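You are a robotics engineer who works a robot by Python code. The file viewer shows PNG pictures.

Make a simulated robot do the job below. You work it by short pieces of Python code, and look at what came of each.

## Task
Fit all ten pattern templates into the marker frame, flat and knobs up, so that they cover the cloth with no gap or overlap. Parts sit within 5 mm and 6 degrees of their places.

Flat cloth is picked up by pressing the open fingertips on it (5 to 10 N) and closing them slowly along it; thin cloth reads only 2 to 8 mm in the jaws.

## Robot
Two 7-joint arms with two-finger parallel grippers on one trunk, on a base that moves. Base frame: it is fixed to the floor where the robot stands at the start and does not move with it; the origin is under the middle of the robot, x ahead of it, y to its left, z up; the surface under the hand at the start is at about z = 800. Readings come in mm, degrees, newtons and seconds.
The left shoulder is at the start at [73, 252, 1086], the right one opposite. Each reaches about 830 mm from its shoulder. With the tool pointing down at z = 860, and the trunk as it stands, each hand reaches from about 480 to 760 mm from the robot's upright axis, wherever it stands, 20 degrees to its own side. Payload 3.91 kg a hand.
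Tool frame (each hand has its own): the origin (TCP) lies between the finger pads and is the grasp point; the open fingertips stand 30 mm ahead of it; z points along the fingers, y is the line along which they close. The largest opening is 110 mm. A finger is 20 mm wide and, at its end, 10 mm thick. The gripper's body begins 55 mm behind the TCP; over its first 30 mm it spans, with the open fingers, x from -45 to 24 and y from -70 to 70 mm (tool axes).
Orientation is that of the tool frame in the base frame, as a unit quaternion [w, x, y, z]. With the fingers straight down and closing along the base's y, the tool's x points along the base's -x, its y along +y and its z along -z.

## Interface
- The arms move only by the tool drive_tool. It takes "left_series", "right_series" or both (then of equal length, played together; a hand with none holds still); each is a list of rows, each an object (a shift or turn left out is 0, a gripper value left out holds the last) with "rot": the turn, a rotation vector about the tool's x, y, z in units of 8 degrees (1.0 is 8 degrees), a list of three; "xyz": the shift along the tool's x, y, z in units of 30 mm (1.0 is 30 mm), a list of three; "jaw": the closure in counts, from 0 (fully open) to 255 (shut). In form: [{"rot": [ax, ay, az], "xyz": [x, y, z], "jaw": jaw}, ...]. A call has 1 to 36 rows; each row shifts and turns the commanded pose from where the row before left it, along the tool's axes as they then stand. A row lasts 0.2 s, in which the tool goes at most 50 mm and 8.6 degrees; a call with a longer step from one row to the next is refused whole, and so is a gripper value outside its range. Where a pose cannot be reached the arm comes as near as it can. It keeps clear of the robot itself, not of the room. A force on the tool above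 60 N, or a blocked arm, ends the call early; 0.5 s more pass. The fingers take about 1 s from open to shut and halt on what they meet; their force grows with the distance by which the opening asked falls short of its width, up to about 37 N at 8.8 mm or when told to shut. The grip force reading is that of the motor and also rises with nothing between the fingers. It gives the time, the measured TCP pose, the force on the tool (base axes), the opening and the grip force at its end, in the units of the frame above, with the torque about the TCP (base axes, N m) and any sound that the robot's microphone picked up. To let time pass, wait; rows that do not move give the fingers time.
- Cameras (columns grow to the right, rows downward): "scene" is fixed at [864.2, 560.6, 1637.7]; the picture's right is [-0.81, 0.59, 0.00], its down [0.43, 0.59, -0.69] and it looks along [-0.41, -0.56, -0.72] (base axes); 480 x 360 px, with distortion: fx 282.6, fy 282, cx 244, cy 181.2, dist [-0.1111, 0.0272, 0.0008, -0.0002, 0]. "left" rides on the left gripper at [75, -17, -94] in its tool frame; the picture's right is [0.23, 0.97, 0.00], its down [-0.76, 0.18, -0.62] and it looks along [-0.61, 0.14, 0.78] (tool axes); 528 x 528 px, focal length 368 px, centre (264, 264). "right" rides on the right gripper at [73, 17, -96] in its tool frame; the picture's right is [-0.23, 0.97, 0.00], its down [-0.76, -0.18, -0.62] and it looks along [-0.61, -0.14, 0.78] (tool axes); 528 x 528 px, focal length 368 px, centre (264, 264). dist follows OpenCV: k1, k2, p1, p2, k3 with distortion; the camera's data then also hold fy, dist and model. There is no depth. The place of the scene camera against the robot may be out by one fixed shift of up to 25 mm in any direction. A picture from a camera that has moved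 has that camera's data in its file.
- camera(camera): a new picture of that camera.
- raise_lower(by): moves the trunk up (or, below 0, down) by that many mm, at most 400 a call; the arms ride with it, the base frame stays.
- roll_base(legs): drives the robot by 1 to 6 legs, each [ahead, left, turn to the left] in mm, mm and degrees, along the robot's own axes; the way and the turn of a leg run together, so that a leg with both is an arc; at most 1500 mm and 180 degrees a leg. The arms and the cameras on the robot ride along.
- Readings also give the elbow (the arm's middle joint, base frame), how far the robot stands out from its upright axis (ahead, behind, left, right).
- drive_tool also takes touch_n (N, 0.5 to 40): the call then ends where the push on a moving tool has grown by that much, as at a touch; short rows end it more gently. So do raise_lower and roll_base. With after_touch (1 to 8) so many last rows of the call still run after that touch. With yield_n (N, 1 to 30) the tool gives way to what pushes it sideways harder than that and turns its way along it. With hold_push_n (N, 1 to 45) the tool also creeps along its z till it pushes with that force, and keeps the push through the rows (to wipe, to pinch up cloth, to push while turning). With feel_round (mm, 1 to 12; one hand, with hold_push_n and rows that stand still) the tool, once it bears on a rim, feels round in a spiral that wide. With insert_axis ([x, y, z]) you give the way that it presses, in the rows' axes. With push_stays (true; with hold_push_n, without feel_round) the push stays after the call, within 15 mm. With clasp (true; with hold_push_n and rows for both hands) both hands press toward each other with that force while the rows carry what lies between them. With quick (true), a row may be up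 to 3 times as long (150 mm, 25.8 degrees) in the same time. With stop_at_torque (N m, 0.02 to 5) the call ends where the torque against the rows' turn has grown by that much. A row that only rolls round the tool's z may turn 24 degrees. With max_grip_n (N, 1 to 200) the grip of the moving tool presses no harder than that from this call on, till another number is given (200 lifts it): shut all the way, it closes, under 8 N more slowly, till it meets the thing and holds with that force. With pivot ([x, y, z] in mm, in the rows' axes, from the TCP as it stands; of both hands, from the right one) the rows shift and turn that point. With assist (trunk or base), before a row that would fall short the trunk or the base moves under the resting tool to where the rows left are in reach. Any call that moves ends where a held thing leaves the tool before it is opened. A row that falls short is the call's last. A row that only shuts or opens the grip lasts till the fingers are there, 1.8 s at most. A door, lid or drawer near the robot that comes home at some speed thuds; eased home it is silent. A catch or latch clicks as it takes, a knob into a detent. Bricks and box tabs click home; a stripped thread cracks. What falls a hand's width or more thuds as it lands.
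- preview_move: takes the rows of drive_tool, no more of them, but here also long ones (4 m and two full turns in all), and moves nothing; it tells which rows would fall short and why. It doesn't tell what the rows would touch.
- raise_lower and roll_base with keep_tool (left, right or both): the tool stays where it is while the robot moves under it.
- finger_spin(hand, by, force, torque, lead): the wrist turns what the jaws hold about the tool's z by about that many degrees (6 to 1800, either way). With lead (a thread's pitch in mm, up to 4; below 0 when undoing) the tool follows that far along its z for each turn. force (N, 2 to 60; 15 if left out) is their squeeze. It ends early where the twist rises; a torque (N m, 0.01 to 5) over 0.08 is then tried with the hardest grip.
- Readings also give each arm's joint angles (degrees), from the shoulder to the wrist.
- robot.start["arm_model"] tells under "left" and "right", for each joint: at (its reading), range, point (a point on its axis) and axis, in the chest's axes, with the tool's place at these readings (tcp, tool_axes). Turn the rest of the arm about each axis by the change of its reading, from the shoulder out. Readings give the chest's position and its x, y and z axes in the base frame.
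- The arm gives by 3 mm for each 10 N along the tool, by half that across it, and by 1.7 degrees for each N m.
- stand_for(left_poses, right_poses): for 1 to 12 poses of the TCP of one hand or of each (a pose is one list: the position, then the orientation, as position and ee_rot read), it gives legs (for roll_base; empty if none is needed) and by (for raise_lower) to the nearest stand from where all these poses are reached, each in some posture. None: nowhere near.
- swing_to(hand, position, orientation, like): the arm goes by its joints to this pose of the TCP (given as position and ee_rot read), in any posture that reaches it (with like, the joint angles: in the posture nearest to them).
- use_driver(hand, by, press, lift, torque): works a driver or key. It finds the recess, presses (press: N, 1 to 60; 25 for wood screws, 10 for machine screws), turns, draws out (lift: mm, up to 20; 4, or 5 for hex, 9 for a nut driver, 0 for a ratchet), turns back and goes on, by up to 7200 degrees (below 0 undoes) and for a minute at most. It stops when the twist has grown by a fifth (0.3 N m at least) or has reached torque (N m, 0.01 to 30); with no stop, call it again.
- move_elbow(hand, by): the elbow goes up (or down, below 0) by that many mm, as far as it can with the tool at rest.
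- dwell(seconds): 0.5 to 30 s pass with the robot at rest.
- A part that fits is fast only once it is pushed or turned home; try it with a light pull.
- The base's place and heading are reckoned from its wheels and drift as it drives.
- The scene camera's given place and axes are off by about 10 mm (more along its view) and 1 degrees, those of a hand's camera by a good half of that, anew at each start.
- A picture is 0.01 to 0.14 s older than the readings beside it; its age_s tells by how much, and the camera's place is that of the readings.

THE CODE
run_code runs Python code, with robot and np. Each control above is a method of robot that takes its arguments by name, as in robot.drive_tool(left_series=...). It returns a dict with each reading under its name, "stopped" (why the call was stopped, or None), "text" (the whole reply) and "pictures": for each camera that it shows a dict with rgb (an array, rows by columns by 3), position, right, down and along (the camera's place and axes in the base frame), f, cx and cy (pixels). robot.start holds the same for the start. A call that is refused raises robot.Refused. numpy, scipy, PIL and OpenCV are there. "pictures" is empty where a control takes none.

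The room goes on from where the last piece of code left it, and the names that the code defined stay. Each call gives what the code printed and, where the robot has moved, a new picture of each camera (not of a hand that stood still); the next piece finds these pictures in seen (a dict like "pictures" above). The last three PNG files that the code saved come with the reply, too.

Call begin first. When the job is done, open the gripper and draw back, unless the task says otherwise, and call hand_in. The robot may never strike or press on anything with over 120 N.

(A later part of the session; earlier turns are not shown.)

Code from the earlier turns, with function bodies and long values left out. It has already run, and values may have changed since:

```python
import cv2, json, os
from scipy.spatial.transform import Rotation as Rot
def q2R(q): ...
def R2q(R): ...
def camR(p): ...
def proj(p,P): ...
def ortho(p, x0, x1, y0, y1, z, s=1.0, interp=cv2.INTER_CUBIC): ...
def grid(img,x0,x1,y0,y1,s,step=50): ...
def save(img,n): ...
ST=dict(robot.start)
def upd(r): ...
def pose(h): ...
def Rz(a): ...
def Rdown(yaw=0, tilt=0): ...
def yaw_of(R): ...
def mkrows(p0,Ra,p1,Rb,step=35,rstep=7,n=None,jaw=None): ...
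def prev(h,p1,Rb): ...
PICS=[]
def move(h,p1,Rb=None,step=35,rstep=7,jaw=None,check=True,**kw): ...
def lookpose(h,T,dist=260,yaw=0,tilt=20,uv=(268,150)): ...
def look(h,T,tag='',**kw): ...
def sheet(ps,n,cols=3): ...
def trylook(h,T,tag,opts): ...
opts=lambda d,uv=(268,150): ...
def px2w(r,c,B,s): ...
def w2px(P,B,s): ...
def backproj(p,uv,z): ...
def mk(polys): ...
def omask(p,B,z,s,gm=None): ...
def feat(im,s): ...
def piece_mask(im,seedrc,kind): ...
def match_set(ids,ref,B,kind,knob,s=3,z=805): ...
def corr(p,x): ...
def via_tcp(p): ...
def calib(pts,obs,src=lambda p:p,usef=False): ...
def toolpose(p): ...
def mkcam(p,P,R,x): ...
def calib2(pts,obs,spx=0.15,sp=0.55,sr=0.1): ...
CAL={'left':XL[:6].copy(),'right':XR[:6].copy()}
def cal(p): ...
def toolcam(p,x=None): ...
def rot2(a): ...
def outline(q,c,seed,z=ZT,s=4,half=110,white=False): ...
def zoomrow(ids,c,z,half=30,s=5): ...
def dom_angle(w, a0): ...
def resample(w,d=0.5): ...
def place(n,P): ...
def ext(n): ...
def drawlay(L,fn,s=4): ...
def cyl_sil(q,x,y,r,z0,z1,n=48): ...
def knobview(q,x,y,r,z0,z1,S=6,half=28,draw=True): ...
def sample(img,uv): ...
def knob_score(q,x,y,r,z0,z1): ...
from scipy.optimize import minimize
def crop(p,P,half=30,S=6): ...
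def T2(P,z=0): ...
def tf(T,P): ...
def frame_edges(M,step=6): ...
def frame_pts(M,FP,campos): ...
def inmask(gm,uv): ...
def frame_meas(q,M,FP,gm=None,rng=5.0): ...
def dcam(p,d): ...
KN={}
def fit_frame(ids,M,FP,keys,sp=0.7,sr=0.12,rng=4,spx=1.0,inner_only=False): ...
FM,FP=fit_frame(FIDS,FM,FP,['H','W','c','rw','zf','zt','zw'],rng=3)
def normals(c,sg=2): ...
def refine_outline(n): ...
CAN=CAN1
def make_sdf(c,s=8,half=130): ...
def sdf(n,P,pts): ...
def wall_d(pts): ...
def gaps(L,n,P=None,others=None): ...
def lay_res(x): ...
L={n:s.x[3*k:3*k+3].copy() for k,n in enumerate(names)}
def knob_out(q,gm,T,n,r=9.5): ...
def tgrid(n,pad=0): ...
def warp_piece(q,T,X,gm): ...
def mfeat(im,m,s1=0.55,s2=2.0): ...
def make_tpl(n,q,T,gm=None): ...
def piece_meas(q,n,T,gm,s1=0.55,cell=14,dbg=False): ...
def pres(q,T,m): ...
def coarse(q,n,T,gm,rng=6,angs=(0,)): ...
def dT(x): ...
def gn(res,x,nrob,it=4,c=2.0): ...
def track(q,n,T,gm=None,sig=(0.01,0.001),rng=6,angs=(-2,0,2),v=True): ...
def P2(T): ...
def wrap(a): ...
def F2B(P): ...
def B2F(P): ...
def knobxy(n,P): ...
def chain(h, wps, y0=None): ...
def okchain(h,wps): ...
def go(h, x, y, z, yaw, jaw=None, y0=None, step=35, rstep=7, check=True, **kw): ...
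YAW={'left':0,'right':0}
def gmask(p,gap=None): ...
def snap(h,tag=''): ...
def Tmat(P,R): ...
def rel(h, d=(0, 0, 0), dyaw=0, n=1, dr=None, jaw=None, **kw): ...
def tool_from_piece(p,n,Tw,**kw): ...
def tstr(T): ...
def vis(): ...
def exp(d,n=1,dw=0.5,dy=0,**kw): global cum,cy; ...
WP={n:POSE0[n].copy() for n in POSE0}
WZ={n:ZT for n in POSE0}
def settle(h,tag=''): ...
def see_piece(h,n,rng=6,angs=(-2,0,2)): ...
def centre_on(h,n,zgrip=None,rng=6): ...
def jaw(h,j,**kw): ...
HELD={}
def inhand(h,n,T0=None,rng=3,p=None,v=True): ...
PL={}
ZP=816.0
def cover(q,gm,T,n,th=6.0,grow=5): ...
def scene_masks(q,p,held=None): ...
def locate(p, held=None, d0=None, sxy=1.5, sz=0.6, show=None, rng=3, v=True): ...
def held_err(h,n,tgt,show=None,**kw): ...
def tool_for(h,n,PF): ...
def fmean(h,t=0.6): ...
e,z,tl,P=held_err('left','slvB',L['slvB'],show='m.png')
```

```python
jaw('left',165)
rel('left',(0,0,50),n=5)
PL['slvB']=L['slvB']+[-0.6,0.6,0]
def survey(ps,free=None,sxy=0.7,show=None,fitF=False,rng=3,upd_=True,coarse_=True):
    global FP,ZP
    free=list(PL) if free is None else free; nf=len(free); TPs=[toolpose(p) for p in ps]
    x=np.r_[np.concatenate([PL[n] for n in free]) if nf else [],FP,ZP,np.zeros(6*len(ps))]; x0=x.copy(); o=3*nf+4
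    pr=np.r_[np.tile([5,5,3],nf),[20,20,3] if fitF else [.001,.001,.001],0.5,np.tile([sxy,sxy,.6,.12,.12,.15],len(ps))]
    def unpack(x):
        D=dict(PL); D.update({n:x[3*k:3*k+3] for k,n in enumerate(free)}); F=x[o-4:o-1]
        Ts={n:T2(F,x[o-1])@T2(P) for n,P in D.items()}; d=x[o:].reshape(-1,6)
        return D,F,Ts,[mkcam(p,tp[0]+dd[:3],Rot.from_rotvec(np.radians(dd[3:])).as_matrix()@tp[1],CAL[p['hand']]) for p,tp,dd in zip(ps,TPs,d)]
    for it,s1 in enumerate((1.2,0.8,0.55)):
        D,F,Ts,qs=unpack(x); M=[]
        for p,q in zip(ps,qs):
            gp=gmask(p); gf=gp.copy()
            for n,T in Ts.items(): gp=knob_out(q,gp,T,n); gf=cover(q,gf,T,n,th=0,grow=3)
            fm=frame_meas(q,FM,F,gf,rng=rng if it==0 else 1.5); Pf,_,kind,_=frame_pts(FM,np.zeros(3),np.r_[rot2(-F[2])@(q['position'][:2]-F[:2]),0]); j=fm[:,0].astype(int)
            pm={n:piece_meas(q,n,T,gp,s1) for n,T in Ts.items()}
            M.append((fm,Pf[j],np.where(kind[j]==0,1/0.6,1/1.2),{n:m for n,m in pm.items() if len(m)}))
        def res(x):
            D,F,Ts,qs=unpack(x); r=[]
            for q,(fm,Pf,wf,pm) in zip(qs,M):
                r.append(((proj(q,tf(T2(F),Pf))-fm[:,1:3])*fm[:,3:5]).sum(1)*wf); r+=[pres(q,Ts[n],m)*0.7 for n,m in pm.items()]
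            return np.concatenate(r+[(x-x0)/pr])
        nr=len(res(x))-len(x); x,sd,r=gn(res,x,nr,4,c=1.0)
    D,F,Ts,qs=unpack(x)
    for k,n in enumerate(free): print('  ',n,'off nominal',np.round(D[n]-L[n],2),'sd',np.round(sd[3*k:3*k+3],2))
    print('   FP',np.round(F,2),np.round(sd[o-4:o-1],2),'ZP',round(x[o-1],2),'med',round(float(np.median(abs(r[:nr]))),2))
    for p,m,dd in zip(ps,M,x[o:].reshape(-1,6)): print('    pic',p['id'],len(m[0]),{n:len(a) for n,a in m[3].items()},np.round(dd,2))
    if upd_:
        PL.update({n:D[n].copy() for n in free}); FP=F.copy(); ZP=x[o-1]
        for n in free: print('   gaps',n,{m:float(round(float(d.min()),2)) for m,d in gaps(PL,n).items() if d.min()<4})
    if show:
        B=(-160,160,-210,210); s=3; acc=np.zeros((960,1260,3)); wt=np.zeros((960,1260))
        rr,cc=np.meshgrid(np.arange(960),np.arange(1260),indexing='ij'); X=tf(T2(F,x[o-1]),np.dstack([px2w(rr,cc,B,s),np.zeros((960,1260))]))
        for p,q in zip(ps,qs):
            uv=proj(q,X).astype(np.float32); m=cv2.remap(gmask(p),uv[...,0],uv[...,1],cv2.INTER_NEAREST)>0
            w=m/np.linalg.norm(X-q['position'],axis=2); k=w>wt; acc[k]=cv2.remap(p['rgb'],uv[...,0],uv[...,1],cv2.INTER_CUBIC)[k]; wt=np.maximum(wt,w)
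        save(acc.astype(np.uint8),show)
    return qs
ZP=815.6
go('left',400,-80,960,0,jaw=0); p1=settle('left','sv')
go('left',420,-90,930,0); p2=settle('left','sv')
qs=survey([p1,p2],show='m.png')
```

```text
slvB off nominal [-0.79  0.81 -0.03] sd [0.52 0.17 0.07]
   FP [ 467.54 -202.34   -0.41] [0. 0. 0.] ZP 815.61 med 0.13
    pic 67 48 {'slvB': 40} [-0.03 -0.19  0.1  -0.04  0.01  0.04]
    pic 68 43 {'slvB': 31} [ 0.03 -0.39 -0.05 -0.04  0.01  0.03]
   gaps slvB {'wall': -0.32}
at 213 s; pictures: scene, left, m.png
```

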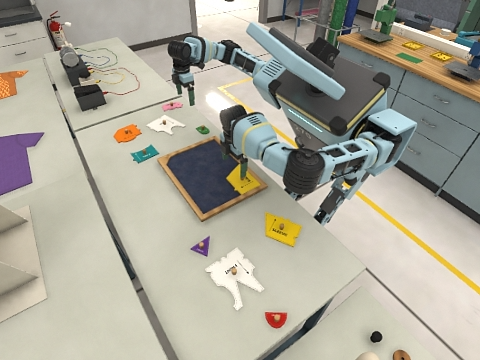

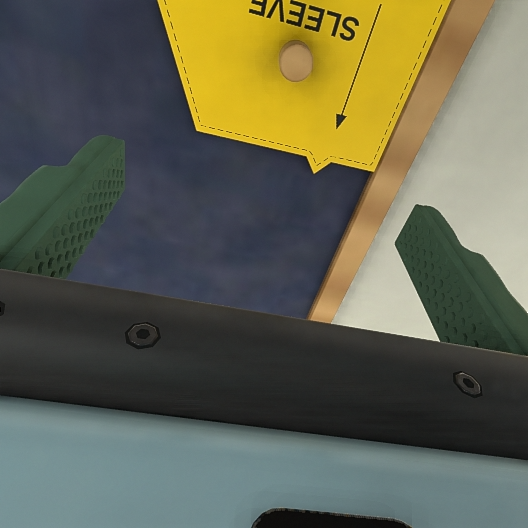

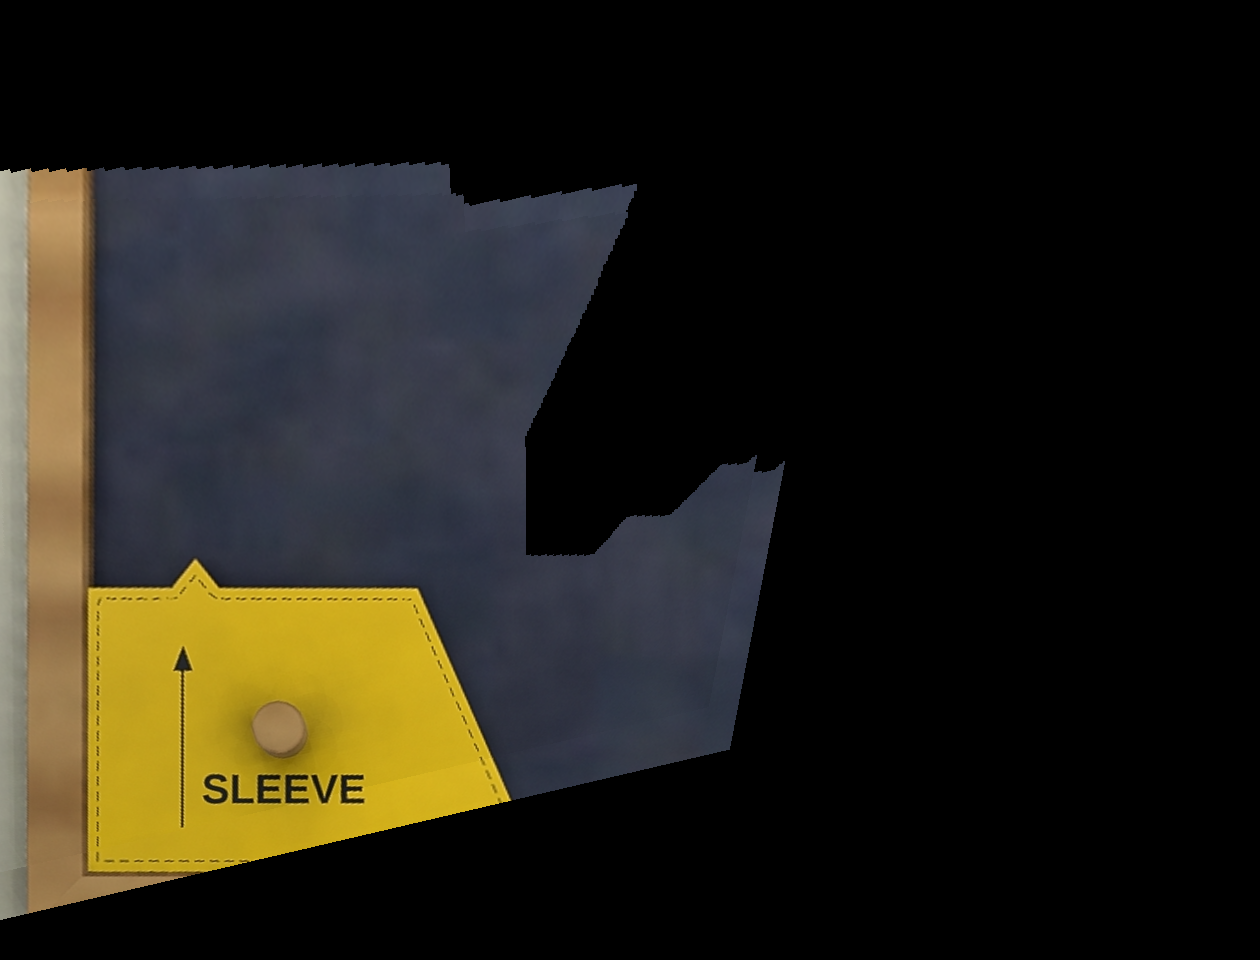

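```python
PL['slvB']=L['slvB']+[-0.8,0.8,-0.03]
def approach(h,n,yaw,z=950):
    a=knobxy(n,WP[n]); go(h,*a,z,yaw,jaw=140); go(h,*a,WZ[n]+80,yaw)
    d,q=centre_on(h,n)
    assert np.hypot(*d[:2])<12
    rel(h,(d[0],d[1],d[2]+58),dyaw=wrap(yaw-yaw_of(q['TR'])),n=2)
    d,q=centre_on(h,n,rng=3)
    assert np.hypot(*d[:2])<4
    r=rel(h,(d[0],d[1],d[2]+34.5),n=4,touch_n=6); assert not r['stopped']
    d,q=centre_on(h,n,rng=3)
    if np.hypot(*d[:2])>1.2:
        rel(h,(d[0],d[1],0)); d,q=centre_on(h,n,rng=3)
    return np.linalg.inv(Tmat(q['TP'],q['TR']))@T2(WP[n],q['TP'][2]+d[2])
def grip(h,n,T0,lift=60):
    jaw(h,200); jaw(h,255,max_grip_n=25); inhand(h,n,T0)
    assert 11<ST[h+'_finger_gap']<18
    rel(h,(0,0,15),n=3); rel(h,(0,0,lift-15),n=3); PL.pop(n,None)
    return inhand(h,n)
go('left',430,150,980,0)
T0=approach('right','yoke',-85.2)
```

```text
track yoke: cells 37 med 0.02mm pos [ 643.89 -479.56  805.18] rot [  0.05   0.17 -85.67] sd [0.05 0.03 0.13 0.16 0.16 0.06]
  knob from TCP [  1.33   1.94 -80.29] tool [ 642.67 -481.56  885.47  -84.98   -0.      0.16]
  track yoke: cells 33 med 0.02mm pos [ 643.88 -479.87  805.75] rot [  0.01   0.15 -85.72] sd [0.06 0.03 0.13 0.16 0.15 0.06]
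  knob from TCP [ -0.28  -0.49 -58.22] tool [ 644.28 -479.44  863.97  -85.02    0.08    0.17]
  track yoke: cells 29 med 0.02mm pos [ 643.53 -480.27  806.4 ] rot [  0.02   0.16 -85.72] sd [0.06 0.04 0.12 0.16 0.14 0.07]
  knob from TCP [  0.4    0.22 -34.47] tool [ 643.25 -480.55  840.87  -85.05    0.04    0.16]
at 222 s; pictures: scene, right, left
```

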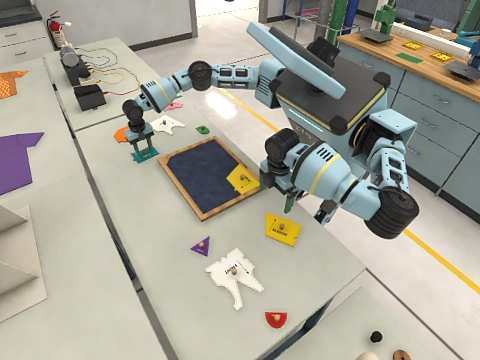

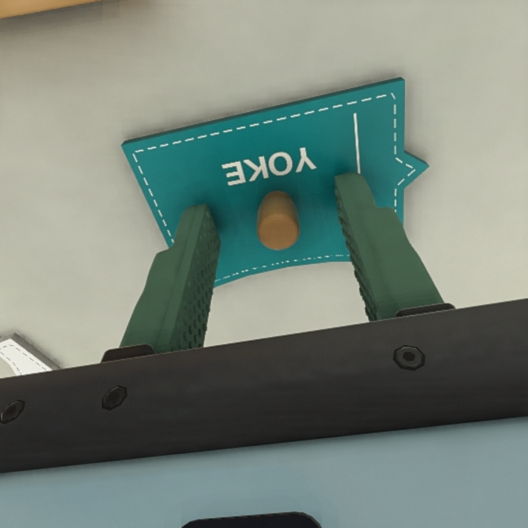

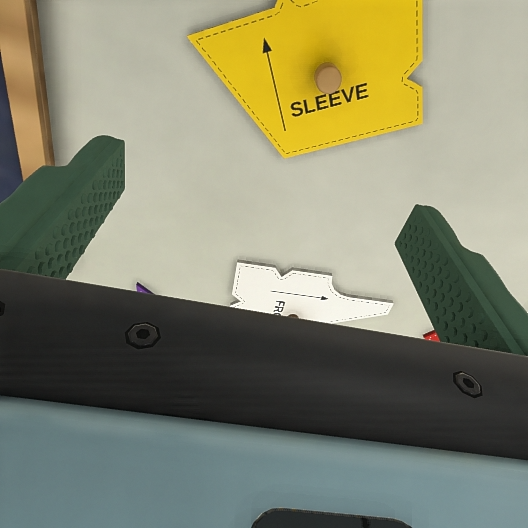

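```python
grip('right','yoke',T0)
def carry(h,n,tgt,yaw_near,z=905,zh=870):
    xy,yw=tool_for(h,n,tgt); yw=yaw_near+wrap(yw-yaw_near)
    go(h,*xy,z,yw); go(h,*xy,zh,yw)
tg=L['yoke']+[5,5,0]
carry('right','yoke',tg,0)
e,z,tl,P=held_err('right','yoke',tg,show='m.png')
```

```text
in hand [ -0.2   -0.98 -34.51] rot zyx [-0.6   0.16  0.03] gap 14.3 grip 24.8 F [0.22, 0.51, -0.41]
  in hand [ -0.2   -0.98 -34.51] rot zyx [-0.6   0.15  0.03] gap 14.3 grip 24.6 F [0.19, 0.05, -0.51]
  locate: inner 27 outer 12 {} d [-0.39  1.27 -0.05  0.01 -0.01 -0.13] sd [0.15 0.4  0.57 0.12 0.12 0.06] med 0.15
  yoke err [-0.41  0.98 -0.29] top z 835.75 tilt [-0.12  0.41] F [0.22, 0.13, -0.62]
at 231 s; pictures: scene, right, m.png
```

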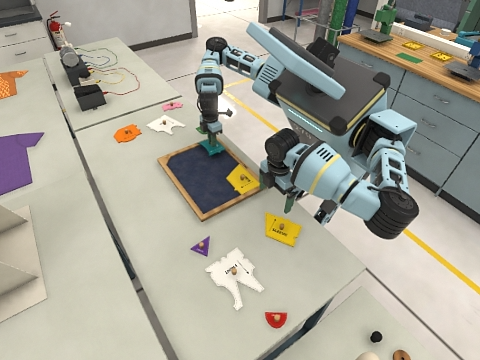

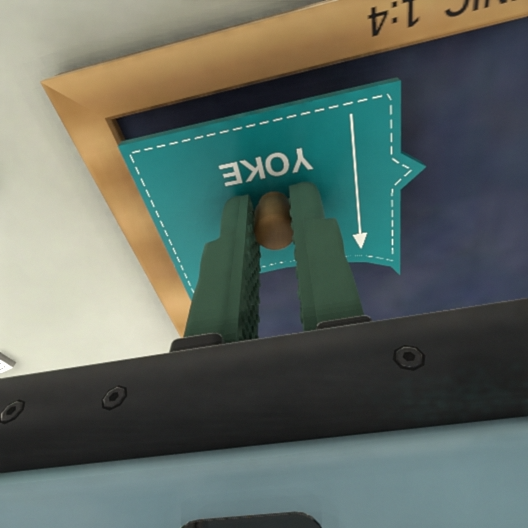

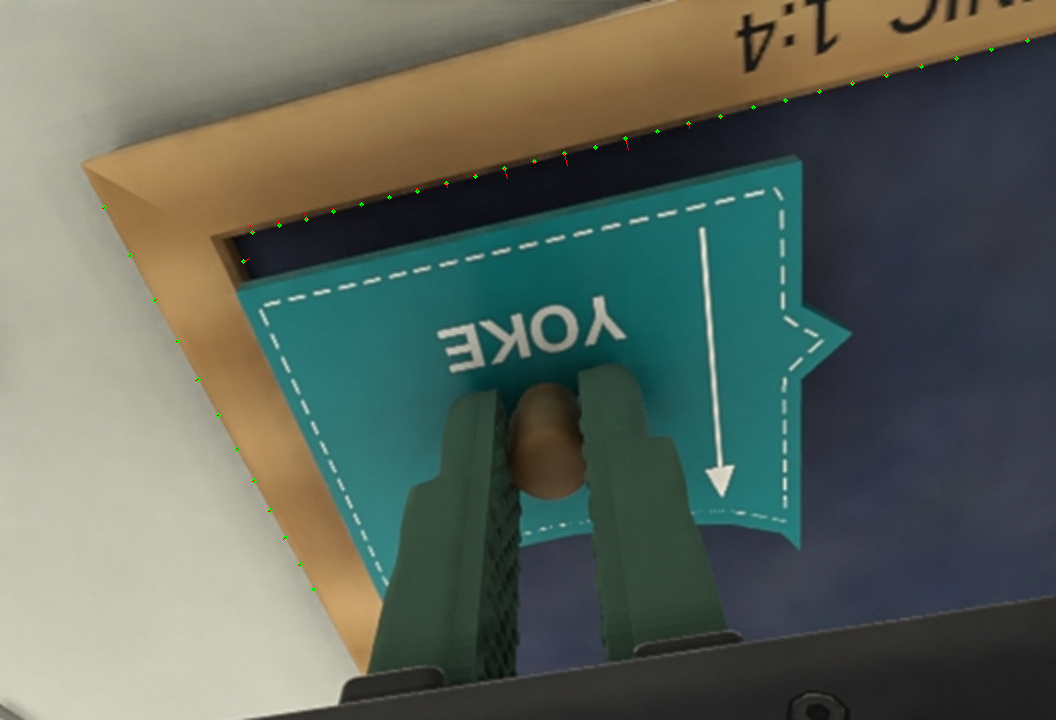

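```python
rel('right',(0,0,822-z),dyaw=-e[2],n=3)
r=rel('right',(0,0,-9),n=9,touch_n=3)
e,z,tl,P=held_err('right','yoke',L['yoke'])
def state(h): 
    f=fmean(h,1.5); print('   F',f,'M',ST[h+'_ft_torque']); return f
f0=state('right')
rel('right',(-e[0],-e[1],0),n=5,touch_n=4)
e,z,tl,P=held_err('right','yoke',L['yoke']); f=state('right')
for k in range(5):
    dx=-0.6 if f[0]<1.0 else 0; dy=-0.6 if f[1]<1.0 else 0
    if dx==0 and dy==0 or np.hypot(*f[:2])>4: break
    rel('right',(dx,dy,0),touch_n=5); f=state('right')
e,z,tl,P=held_err('right','yoke',L['yoke'],show='m.png'); print(tstr(HELD['right']))
```

```text
stop: stopped in row 9 (right hand): the force on the tool changed by as much as was asked; the commanded pose now lies on the row's line, as far along as the tool got
  locate: inner 25 outer 12 {} d [-0.79 -0.5   0.12 -0.01 -0.   -0.16] sd [0.14 0.41 0.56 0.12 0.12 0.06] med 0.09
  yoke err [4.44 5.43 0.11] top z 816.03 tilt [-0.06  0.36] F [0.06, 0.01, 0.43]
   F [-0.07 -0.2   0.19] M [0.02, -0.01, -0.02]
  locate: inner 6 outer 11 {} d [ 0.11  0.63 -0.06  0.01 -0.01 -0.06] sd [0.29 0.44 0.58 0.12 0.12 0.2 ] med 0.03
  yoke err [ 0.53 -0.29  0.18] top z 815.54 tilt [-0.03  0.34] F [-0.22, -0.31, -0.06]
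   F [-0.08  0.02  0.16] M [0.01, 0.01, -0.01]
   F [-0.19 -0.14  0.03] M [0.02, 0.02, 0.0]
   F [ 0.64  1.55 -0.26] M [0.06, -0.01, -0.03]
   F [ 2.34  1.31 -0.42] M [0.07, -0.08, -0.02]
  locate: inner 6 outer 10 {} d [-0.84  1.15 -0.15  0.01 -0.01 -0.1 ] sd [0.31 0.44 0.58 0.12 0.12 0.21] med 0.08
  yoke err [-1.02 -1.    0.02] top z 816.24 tilt [-0.03  0.19] F [2.61, 1.37, -0.42]
[ 0.17 -0.96 34.54  0.69  0.03 -0.11]
at 246 s; pictures: scene, right, m.png
```

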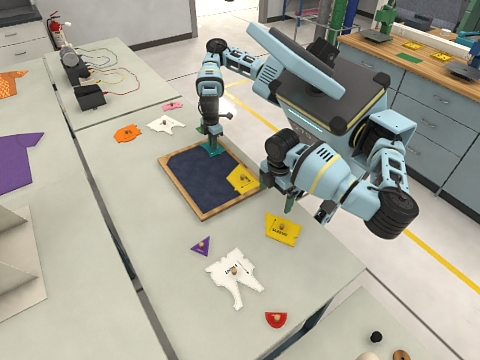

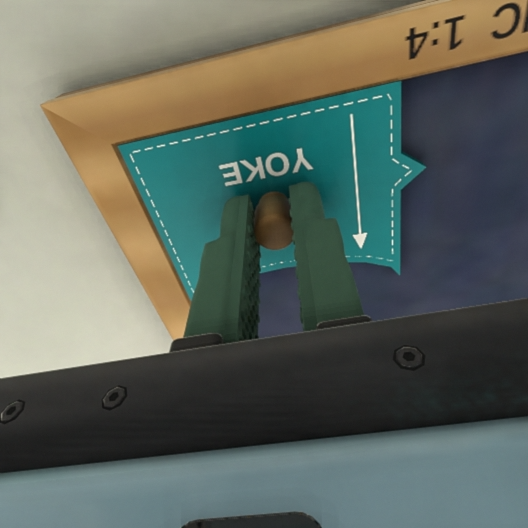

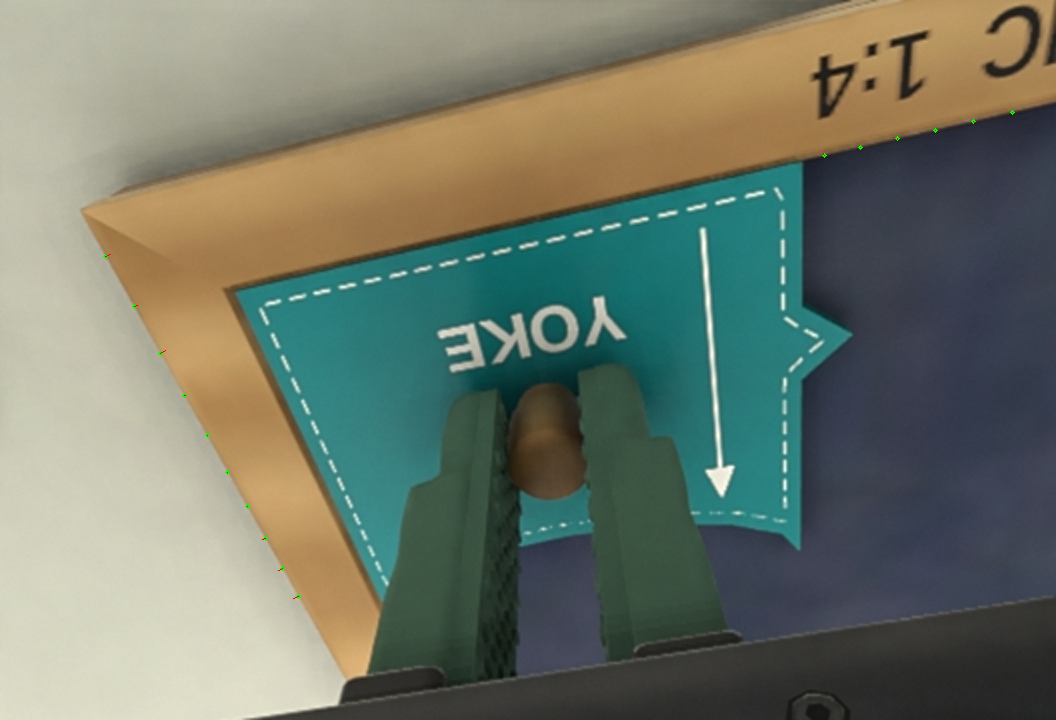

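```python
def release(h,n,P):
    jaw(h,165); rel(h,(0,0,15),n=3); rel(h,(0,0,35),n=3); PL[n]=np.array(P,float); HELD.pop(h,None)
release('right','yoke',P)
go('right',375,-320,950,0,jaw=0); p1=settle('right','sv')
go('right',390,-290,960,60); p2=settle('right','sv')
qs=survey([p1,p2],free=['yoke'],show='m.png')
T0=approach('right','collar',79.3)
```

```text
yoke off nominal [-0.79 -1.34 -0.01] sd [0.12 0.12 0.06]
   FP [ 467.54 -202.34   -0.41] [0. 0. 0.] ZP 815.67 med 0.21
    pic 78 52 {'yoke': 42} [-0.17  0.42  0.41  0.02 -0.04 -0.11]
    pic 79 62 {'slvB': 13, 'yoke': 31} [ 0.19  0.83 -0.44  0.02 -0.05 -0.22]
   gaps yoke {'wall': -0.79}
  track collar: cells 26 med 0.02mm pos [ 364.73 -793.62  805.73] rot [ 0.05  0.08 79.41] sd [0.08 0.04 0.18 0.18 0.2  0.08]
  knob from TCP [ -0.24   0.41 -78.68] tool [ 364.67 -793.42  884.41   78.94   -0.1     0.11]
  track collar: cells 23 med 0.02mm pos [ 365.42 -793.27  805.77] rot [-0.03  0.12 79.56] sd [0.08 0.04 0.17 0.19 0.2  0.09]
  knob from TCP [ -0.32  -0.47 -58.44] tool [ 365.45 -792.19  864.2    79.58   -0.18    0.06]
  track collar: cells 19 med 0.02mm pos [ 364.69 -792.8   805.7 ] rot [-0.08  0.14 79.53] sd [0.09 0.04 0.18 0.2  0.18 0.11]
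  knob from TCP [  0.15  -0.01 -34.24] tool [ 364.25 -792.18  839.94   79.54   -0.21    0.03]
at 261 s; pictures: scene, right, m.png
```

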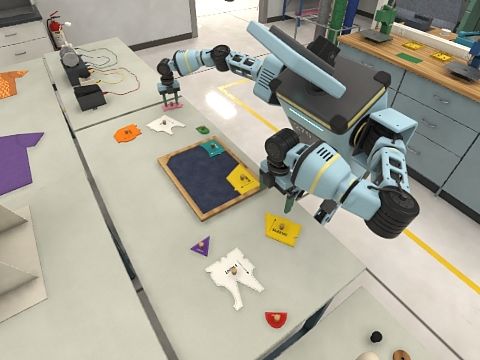

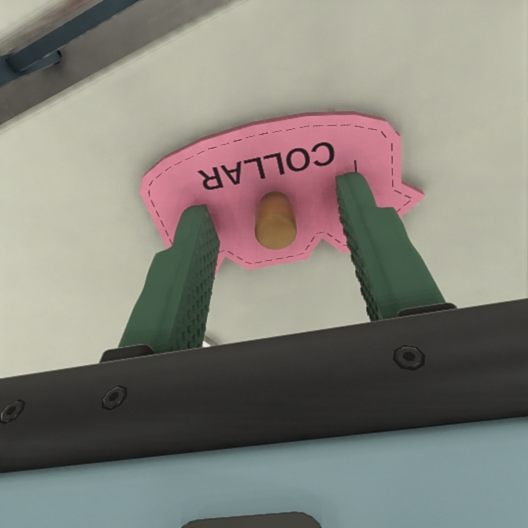

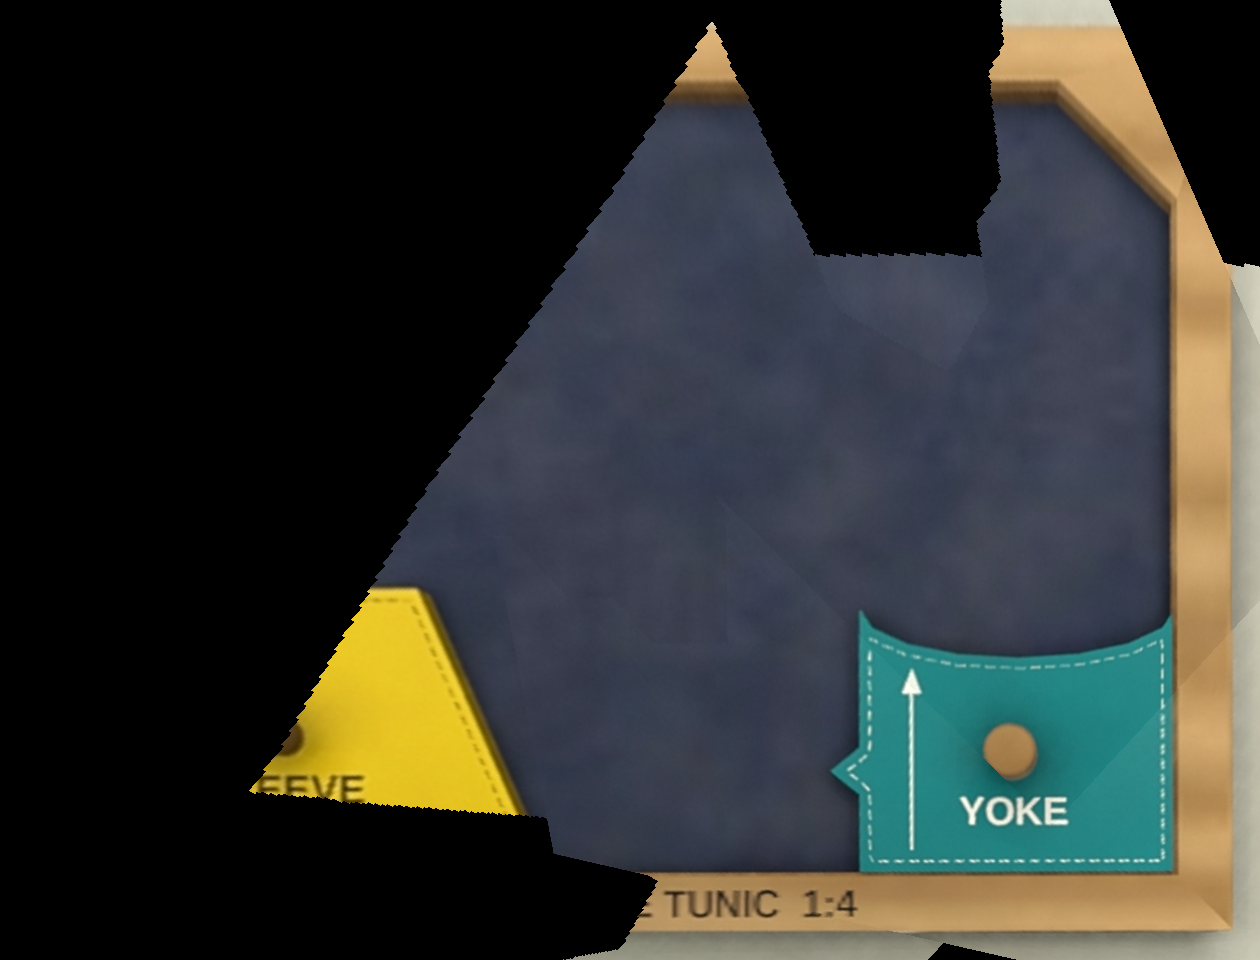

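```python
grip('right','collar',T0)
tg=L['collar']+[4,2.5,0]
carry('right','collar',tg,0)
e,z,tl,P=held_err('right','collar',tg)
rel('right',(-e[0],-e[1],823-z),dyaw=-e[2],n=3)
e,z,tl,P=held_err('right','collar',tg,show='m.png')
```

```text
in hand [ -0.59  -0.78 -34.21] rot zyx [0.   0.27 0.15] gap 14.4 grip 20.0 F [0.15, -0.2, 0.21]
  in hand [ -0.58  -0.78 -34.22] rot zyx [0.01 0.27 0.14] gap 14.4 grip 19.8 F [0.13, -0.55, -0.67]
  locate: inner 0 outer 14 {'yoke': 17} d [-0.26  0.82  0.45 -0.02  0.   -0.15] sd [0.14 0.17 0.26 0.11 0.11 0.1 ] med 0.14
  collar err [ 0.65  0.7  -0.03] top z 835.89 tilt [ 0.11 -0.05] F [0.07, 0.09, -0.23]
  locate: inner 0 outer 13 {'yoke': 17} d [ 0.05  0.48 -0.04  0.   -0.01 -0.1 ] sd [0.12 0.15 0.24 0.11 0.11 0.1 ] med 0.13
  collar err [ 0.04 -0.19 -0.02] top z 823.59 tilt [ 0.09 -0.11] F [0.04, 0.18, -0.57]
at 272 s; pictures: scene, right, m.png
```

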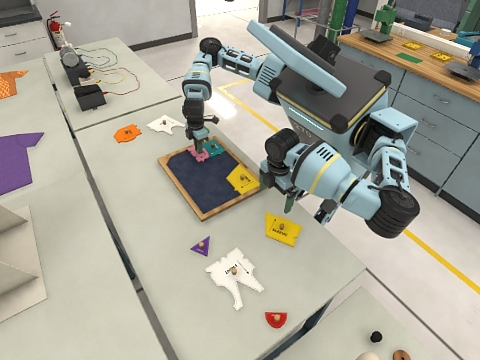

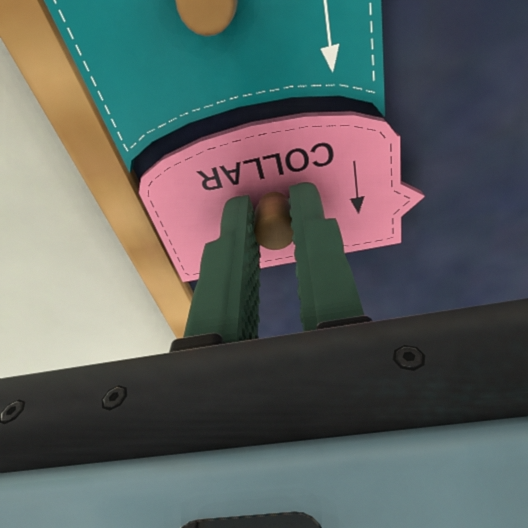

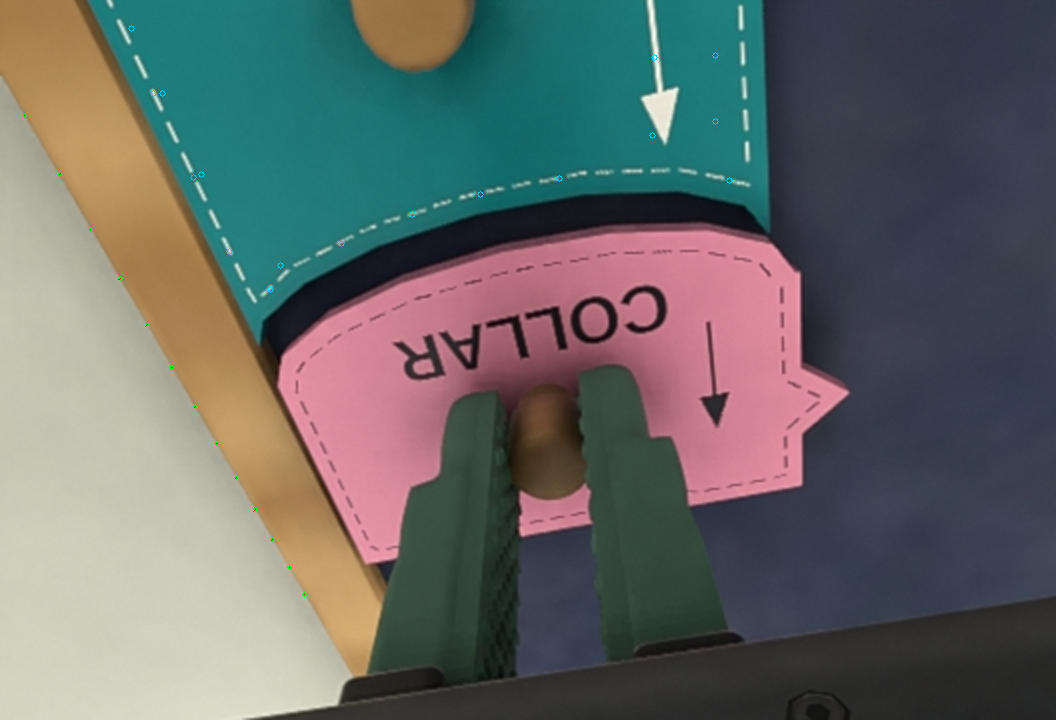

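```python
r=rel('right',(0,0,-10),n=10,touch_n=3)
e,z,tl,P=held_err('right','collar',L['collar'])
tg=L['collar']+[-1.2,-1.0,0]
def slide(h,n,tg,tol=0.5,it=4):
    for k in range(it):
        e,z,tl,P=held_err(h,n,tg)
        if np.hypot(*e[:2])<tol and abs(e[2])<0.28: break
        f=np.array(ST[h+'_mean force'])
        if np.hypot(*f[:2])>3.5: print('  side force',f); break
        rel(h,(-e[0],-e[1],0),dyaw=-e[2] if abs(e[2])>0.25 else 0,n=max(1,int(np.hypot(*e[:2]))),touch_n=4)
    else: e,z,tl,P=held_err(h,n,tg)
    return e,z,P
rel('right',(-e[0]+0.5,-e[1]-0.5,0),n=4,touch_n=4)
e,z,P=slide('right','collar',tg); state('right')
```

```text
stop: stopped in row 10 (right hand): the force on the tool changed by as much as was asked; the commanded pose now lies on the row's line, as far along as the tool got
  locate: inner 0 outer 12 {'yoke': 17} d [-0.35 -0.11  0.19 -0.01  0.   -0.1 ] sd [0.11 0.14 0.24 0.11 0.11 0.1 ] med 0.13
  collar err [ 4.31  2.28 -0.02] top z 815.84 tilt [0.05 0.14] F [0.04, 0.16, 0.26]
  locate: inner 0 outer 12 {'yoke': 19} d [ 0.58  0.7   0.16  0.   -0.   -0.14] sd [0.11 0.14 0.22 0.11 0.11 0.09] med 0.14
  collar err [ 2.28  0.41 -0.03] top z 815.89 tilt [0.06 0.17] F [-0.15, -0.13, -0.15]
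  locate: inner 0 outer 12 {'yoke': 20} d [-0.34  0.65 -0.39  0.01 -0.02 -0.05] sd [0.11 0.13 0.21 0.11 0.11 0.09] med 0.12
  collar err [ 0.18  0.12 -0.04] top z 815.98 tilt [0.07 0.13] F [0.06, 0.02, -0.3]
   F [0.01 0.04 0.14] M [-0.04, -0.02, 0.04]
at 279 s; pictures: scene, right
```

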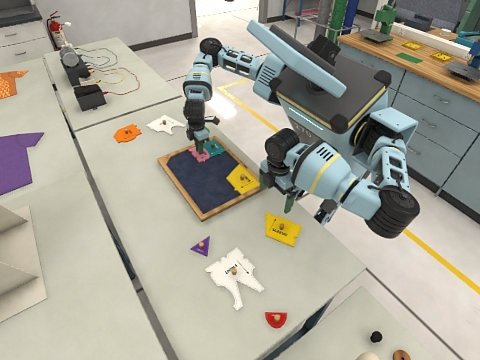

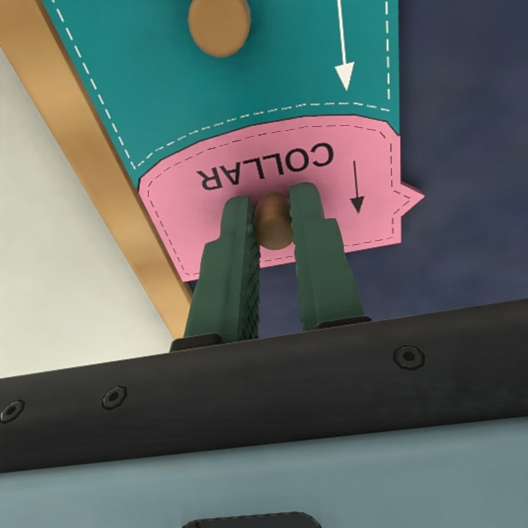

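```python
release('right','collar',P)
go('right',420,-320,950,0,jaw=0); p1=settle('right','sv')
go('right',430,-310,960,60); p2=settle('right','sv')
qs=survey([p1,p2],free=['yoke','collar'],show='m.png')
a=knobxy('back',WP['back']); b=knobxy('back',F2B(L['back']))
for yp in (0,-45,-90):
    print(yp,robot.preview_move(right_series=chain('right',[(*a,920,yp+107),(*a,840,yp+107),(*a,900,yp+107),(*b,900,yp),(*b,848,yp)],YAW['right']))['text'])
def PS(x,y,z,yaw): return [float(x),float(y),float(z)]+[float(v) for v in R2q(Rdown(yaw))]
print(robot.stand_for(right_poses=[PS(*a,840,107),PS(*b,848,0),PS(*b,900,0)])['text'])
print(ST['right_joint angles'],ST['right_elbow'])
```

```text
yoke off nominal [-0.69 -1.42 -0.02] sd [0.13 0.15 0.07]
   collar off nominal [-0.86 -0.98 -0.05] sd [0.14 0.1  0.08]
   FP [ 467.54 -202.34   -0.41] [0. 0. 0.] ZP 815.8 med 0.16
    pic 90 41 {'yoke': 31, 'collar': 30} [ 0.03  0.43  0.05  0.03  0.03 -0.12]
    pic 91 80 {'slvB': 4, 'yoke': 25, 'collar': 31} [-0.29  1.15 -0.39  0.11  0.03 -0.12]
   gaps yoke {'wall': -0.87, 'collar': -0.36}
   gaps collar {'wall': -0.6, 'yoke': -0.39}
0 right hand would fall short: row 9, 10 (row 9: joint 2 at its end (1 is at the shoulder); short by 49.0 mm and 9.0 degrees; another posture of the arm reaches the last pose; with assist the robot looks for a place from which the rows are in reach)
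-45 right hand would fall short: row 9, 10 (row 9: joint 2 at its end (1 is at the shoulder); short by 49.0 mm and 9.0 degrees; another posture of the arm reaches the last pose; with assist the robot looks for a place from which the rows are in reach)
-90 right hand would fall short: row 9, 10 (row 9: joint 2 at its end (1 is at the shoulder); short by 49.0 mm and 9.0 degrees; another posture of the arm reaches the last pose; with assist the robot looks for a place from which the rows are in reach)
legs: [[0.0, -75.0, 0.0]]
by: 0.0
[-19.4, 118.0, 55.0, 121.3, 105.7, -82.4, -7.3] [221.9, -533.0, 1185.2]
at 286 s; pictures: scene, right, m.png
```

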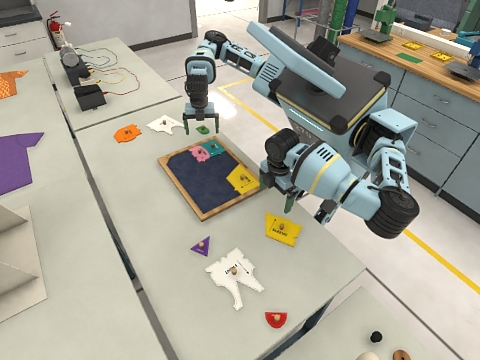

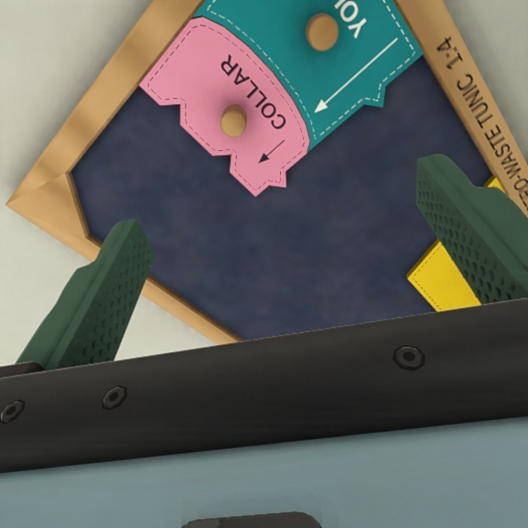

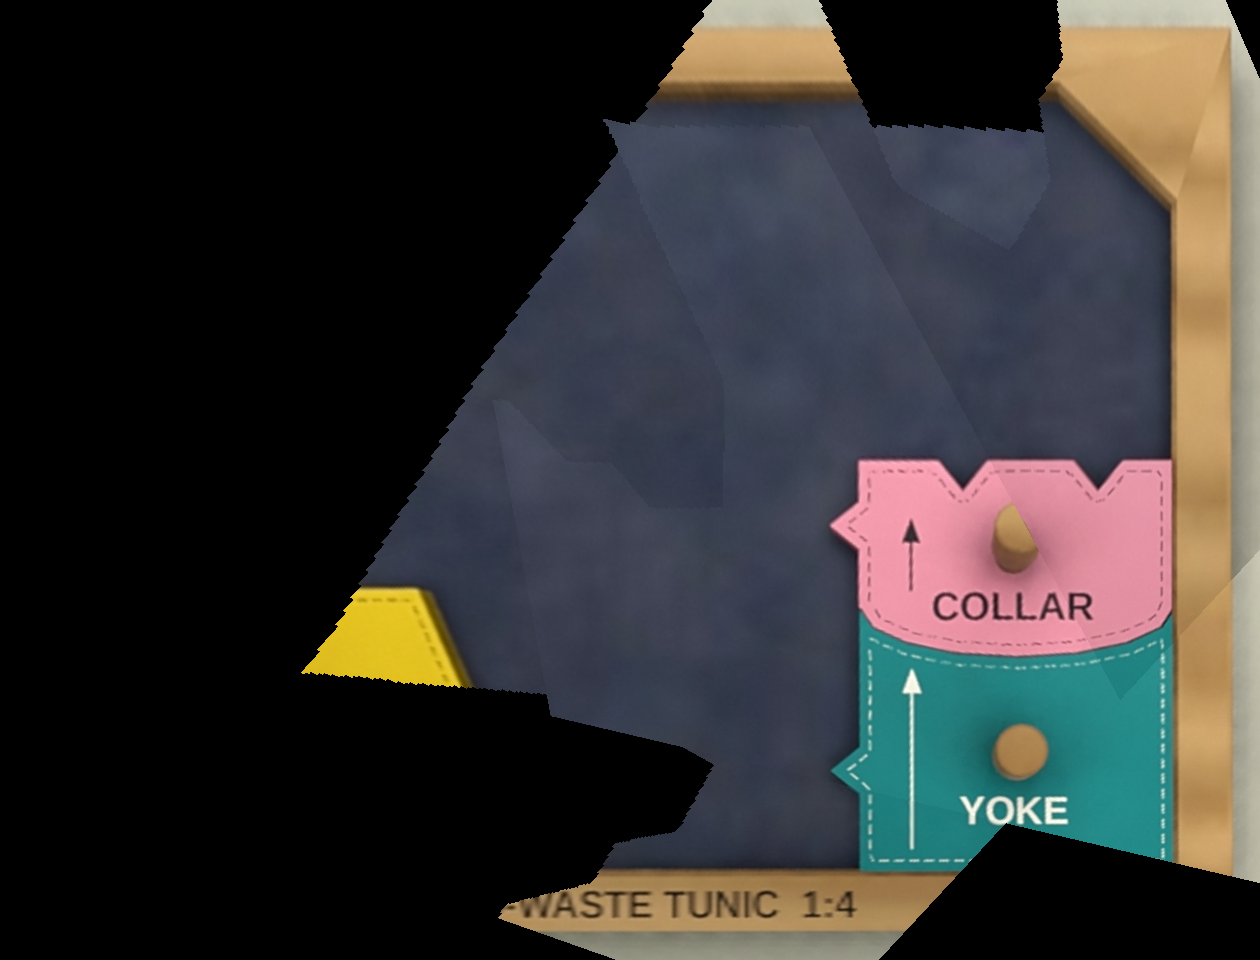

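```python
go('right',430,-400,980,30)
r=upd(robot.roll_base(legs=[[0,80,0]])); print(r['text'])
p1=settle('right','sv')
FPold=FP.copy()
q,d,sd=locate(p1,sxy=6,rng=7,show='m.png')
```

```text
t: 288.6
left_position: [428.9, 230.2, 976.7]
left_ee_rot: [-0.001, -0.003, 1.0, -0.002]
left_wrist_force: [0.5, 0.4, 0.4]
left_ft_torque: [-0.02, 0.0, 0.0]
left_finger_gap: 110.0
left_grasp_force: 0.0
left_joint angles: [128.9, 40.3, -84.0, 118.7, -79.1, 96.7, -100.3]
left_elbow: [340.1, 525.9, 1125.9]
right_position: [431.3, -319.3, 977.9]
right_ee_rot: [0.001, -0.26, 0.965, 0.003]
right_wrist_force: [0.1, -0.3, 0.1]
right_ft_torque: [-0.03, 0.02, -0.01]
right_finger_gap: 110.1
right_grasp_force: 0.0
right_joint angles: [-12.1, 107.0, 50.5, 114.6, 104.1, -90.3, 7.0]
right_elbow: [168.7, -483.5, 1158.2]
trunk travel left (down, up): [-348.0, 166.0]
robot x, y, heading: [-0.3, 81.0, 0.2]
stands out: [483.0, 307.0, 511.0, 638.0]
chest position: [56.2, 79.7, 1094.7]
chest axes: [[0.8584, 0.0005, -0.513], [-0.0008, 1.0, -0.0003], [0.513, 0.0007, 0.8584]]
  locate: inner 41 outer 26 {'slvB': 5, 'yoke': 20, 'collar': 30} d [ 0.33  0.86  0.2  -0.03 -0.02 -0.12] sd [0.18 0.22 0.16 0.07 0.06 0.03] med 0.18
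at 289 s; pictures: scene, right, left, m.png
```

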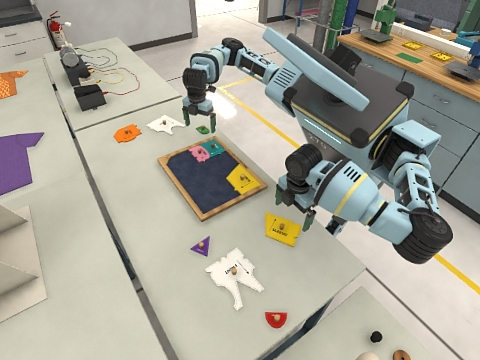

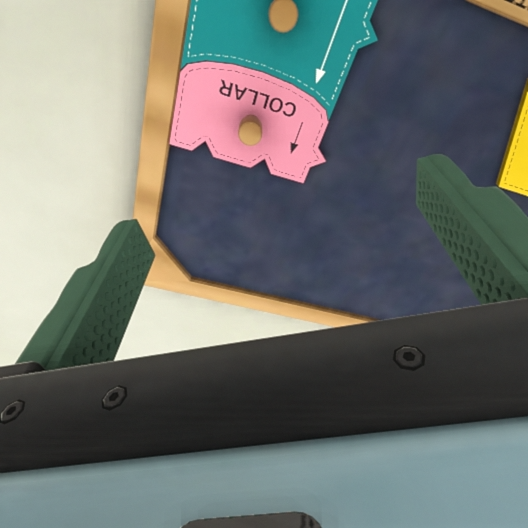

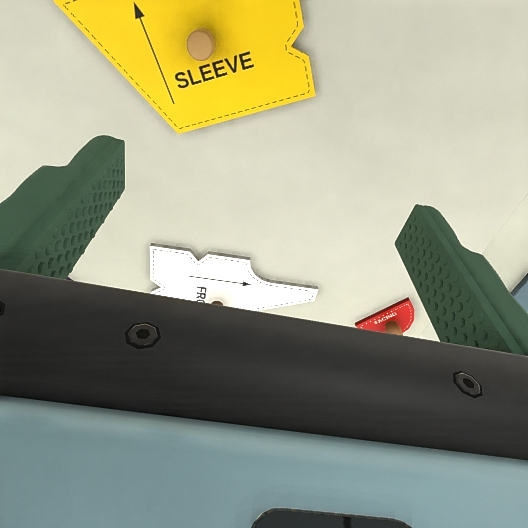

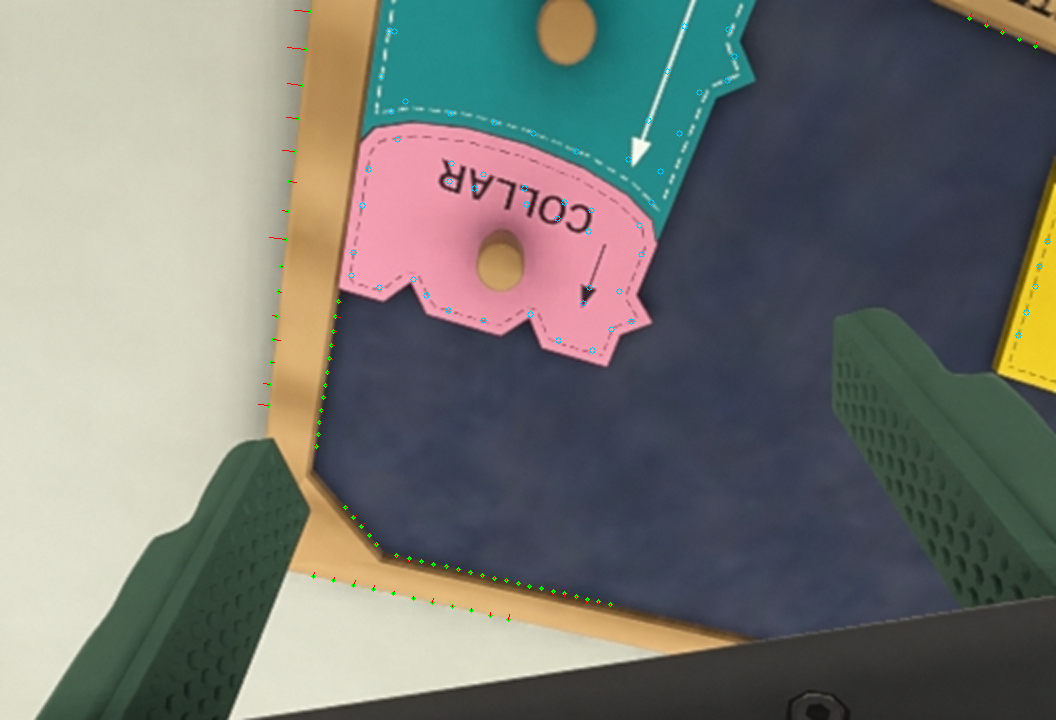

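```python
def predict_sd(h,n,yaw,ztop=823):
    p=[a for a in PICS if a['hand']==h][-1]; Tp=T2(F2B(L[n]),ztop); P0=tf(Tp,np.r_[KN[n],34.5]); R=Rdown(yaw)
    cam=lambda d: mkcam(p,P0+d[:3],Rot.from_rotvec(np.radians(d[3:6])).as_matrix()@R,CAL[h]); q=cam(np.zeros(6))
    gm=cover(q,gmask(p,16),Tp,n); gf=gm.copy(); PP=[];NN=[];W=[]
    for m,P in PL.items():
        if m==n: continue
        T=T2(F2B(P),ZP); gf=cover(q,gf,T,m,th=0,grow=9); c=CAN[m]; N=normals(c); c=(c-3.5*N)[::28]; N=N[::28]
        X=tf(T,np.c_[c,np.zeros(len(c))]); k=inmask(gm,proj(q,X)); PP.append(X[k]); NN.append((np.c_[N,np.zeros(len(N))]@T[:3,:3].T)[k]); W+=[1/0.25]*k.sum()
    X,N,kind,ok=frame_pts(FM,FP,q['position']); k=ok&inmask(cv2.erode(gf,np.ones((9,9),np.uint8)),proj(q,X)); PP.append(X[k]); NN.append(N[k]); W+=list(np.where(kind[k]==0,1/0.3,1/1.0))
    PP=np.vstack(PP); NN=np.vstack(NN); W=np.array(W); uv=proj(q,PP)
    f=lambda d: ((backproj(cam(d),uv,PP[:,2])-PP)*NN).sum(1)*W
    J=np.vstack([np.stack([f(1e-3*e)/1e-3 for e in np.eye(6)],1),np.diag(1/np.array([.7,.7,.6,.12,.12,.2]))])
    return np.sqrt(np.diag(np.linalg.inv(J.T@J)))[[0,1,5]],len(W)
def best_drop(n,fixrot=None):
    oth=[m for m in PL if m!=n]
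    def f(P):
        D=gaps(PL,n,P,oth); g=np.min(list(D.values()),0); return -(-np.log(np.mean(np.exp(-g/0.15)))*0.15)
    s=minimize(lambda v:f(np.r_[v,L[n][2]]),L[n][:2],method='Nelder-Mead',options=dict(initial_simplex=L[n][:2]+np.array([[0,0],[.5,0],[0,.5]])))
    P=np.r_[s.x,L[n][2]]; print('  drop',n,np.round(P-L[n],2),{m:float(round(float(d.min()),2)) for m,d in gaps(PL,n,P,oth).items() if d.min()<5}); return P
for y in (45,0,-30,-60,-90,-120): print(y,predict_sd('right','back',y))
best_drop('back')
a=knobxy('back',WP['back'])
for yp in (0,-30,-60,-90): print(yp,okchain('right',[(*a,920,yp+107),(*a,840,yp+107),(*a,900,yp+107),(*b,900,yp),(*b,848,yp)]))
```

```text
45 (array([0.15503117, 0.34011454, 0.13231874]), 29)
0 (array([0.20675824, 0.26215622, 0.16174287]), 16)
-30 (array([0.14787887, 0.22837066, 0.12155631]), 19)
-60 (array([0.17769338, 0.26836812, 0.11057882]), 25)
-90 (array([0.24736142, 0.22241108, 0.09983242]), 22)
-120 (array([0.21131192, 0.25034196, 0.12672401]), 24)
  drop back [ 0.28 -0.24  0.  ] {'wall': 0.72, 'slvB': 0.49}
0 ok
-30 ok
-60 ok
-90 ok
at 289 s; pictures: scene
```

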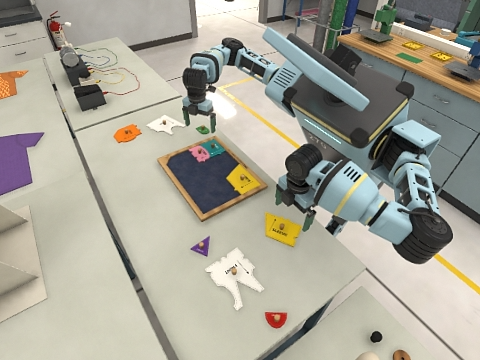

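```python
T0=approach('right','back',77.3)
```

```text
track back: cells 48 med 0.03mm pos [ 472.66 -646.79  806.25] rot [  0.09   0.12 106.93] sd [0.04 0.03 0.09 0.07 0.06 0.03]
  knob from TCP [  0.42  -0.72 -76.7 ] tool [ 472.12 -645.71  882.95   77.06    0.27    0.25]
  track back: cells 44 med 0.03mm pos [ 472.54 -647.55  806.28] rot [  0.08   0.16 107.01] sd [0.04 0.03 0.08 0.07 0.06 0.03]
  knob from TCP [  0.62   0.23 -58.75] tool [ 471.8  -647.41  865.04   77.15    0.24    0.22]
  track back: cells 39 med 0.02mm pos [ 473.1  -646.74  806.48] rot [  0.09   0.16 107.03] sd [0.04 0.04 0.07 0.07 0.06 0.03]
  knob from TCP [ -0.05  -0.11 -34.29] tool [ 473.02 -646.26  840.77   77.17    0.26    0.21]
at 296 s; pictures: scene, right
```

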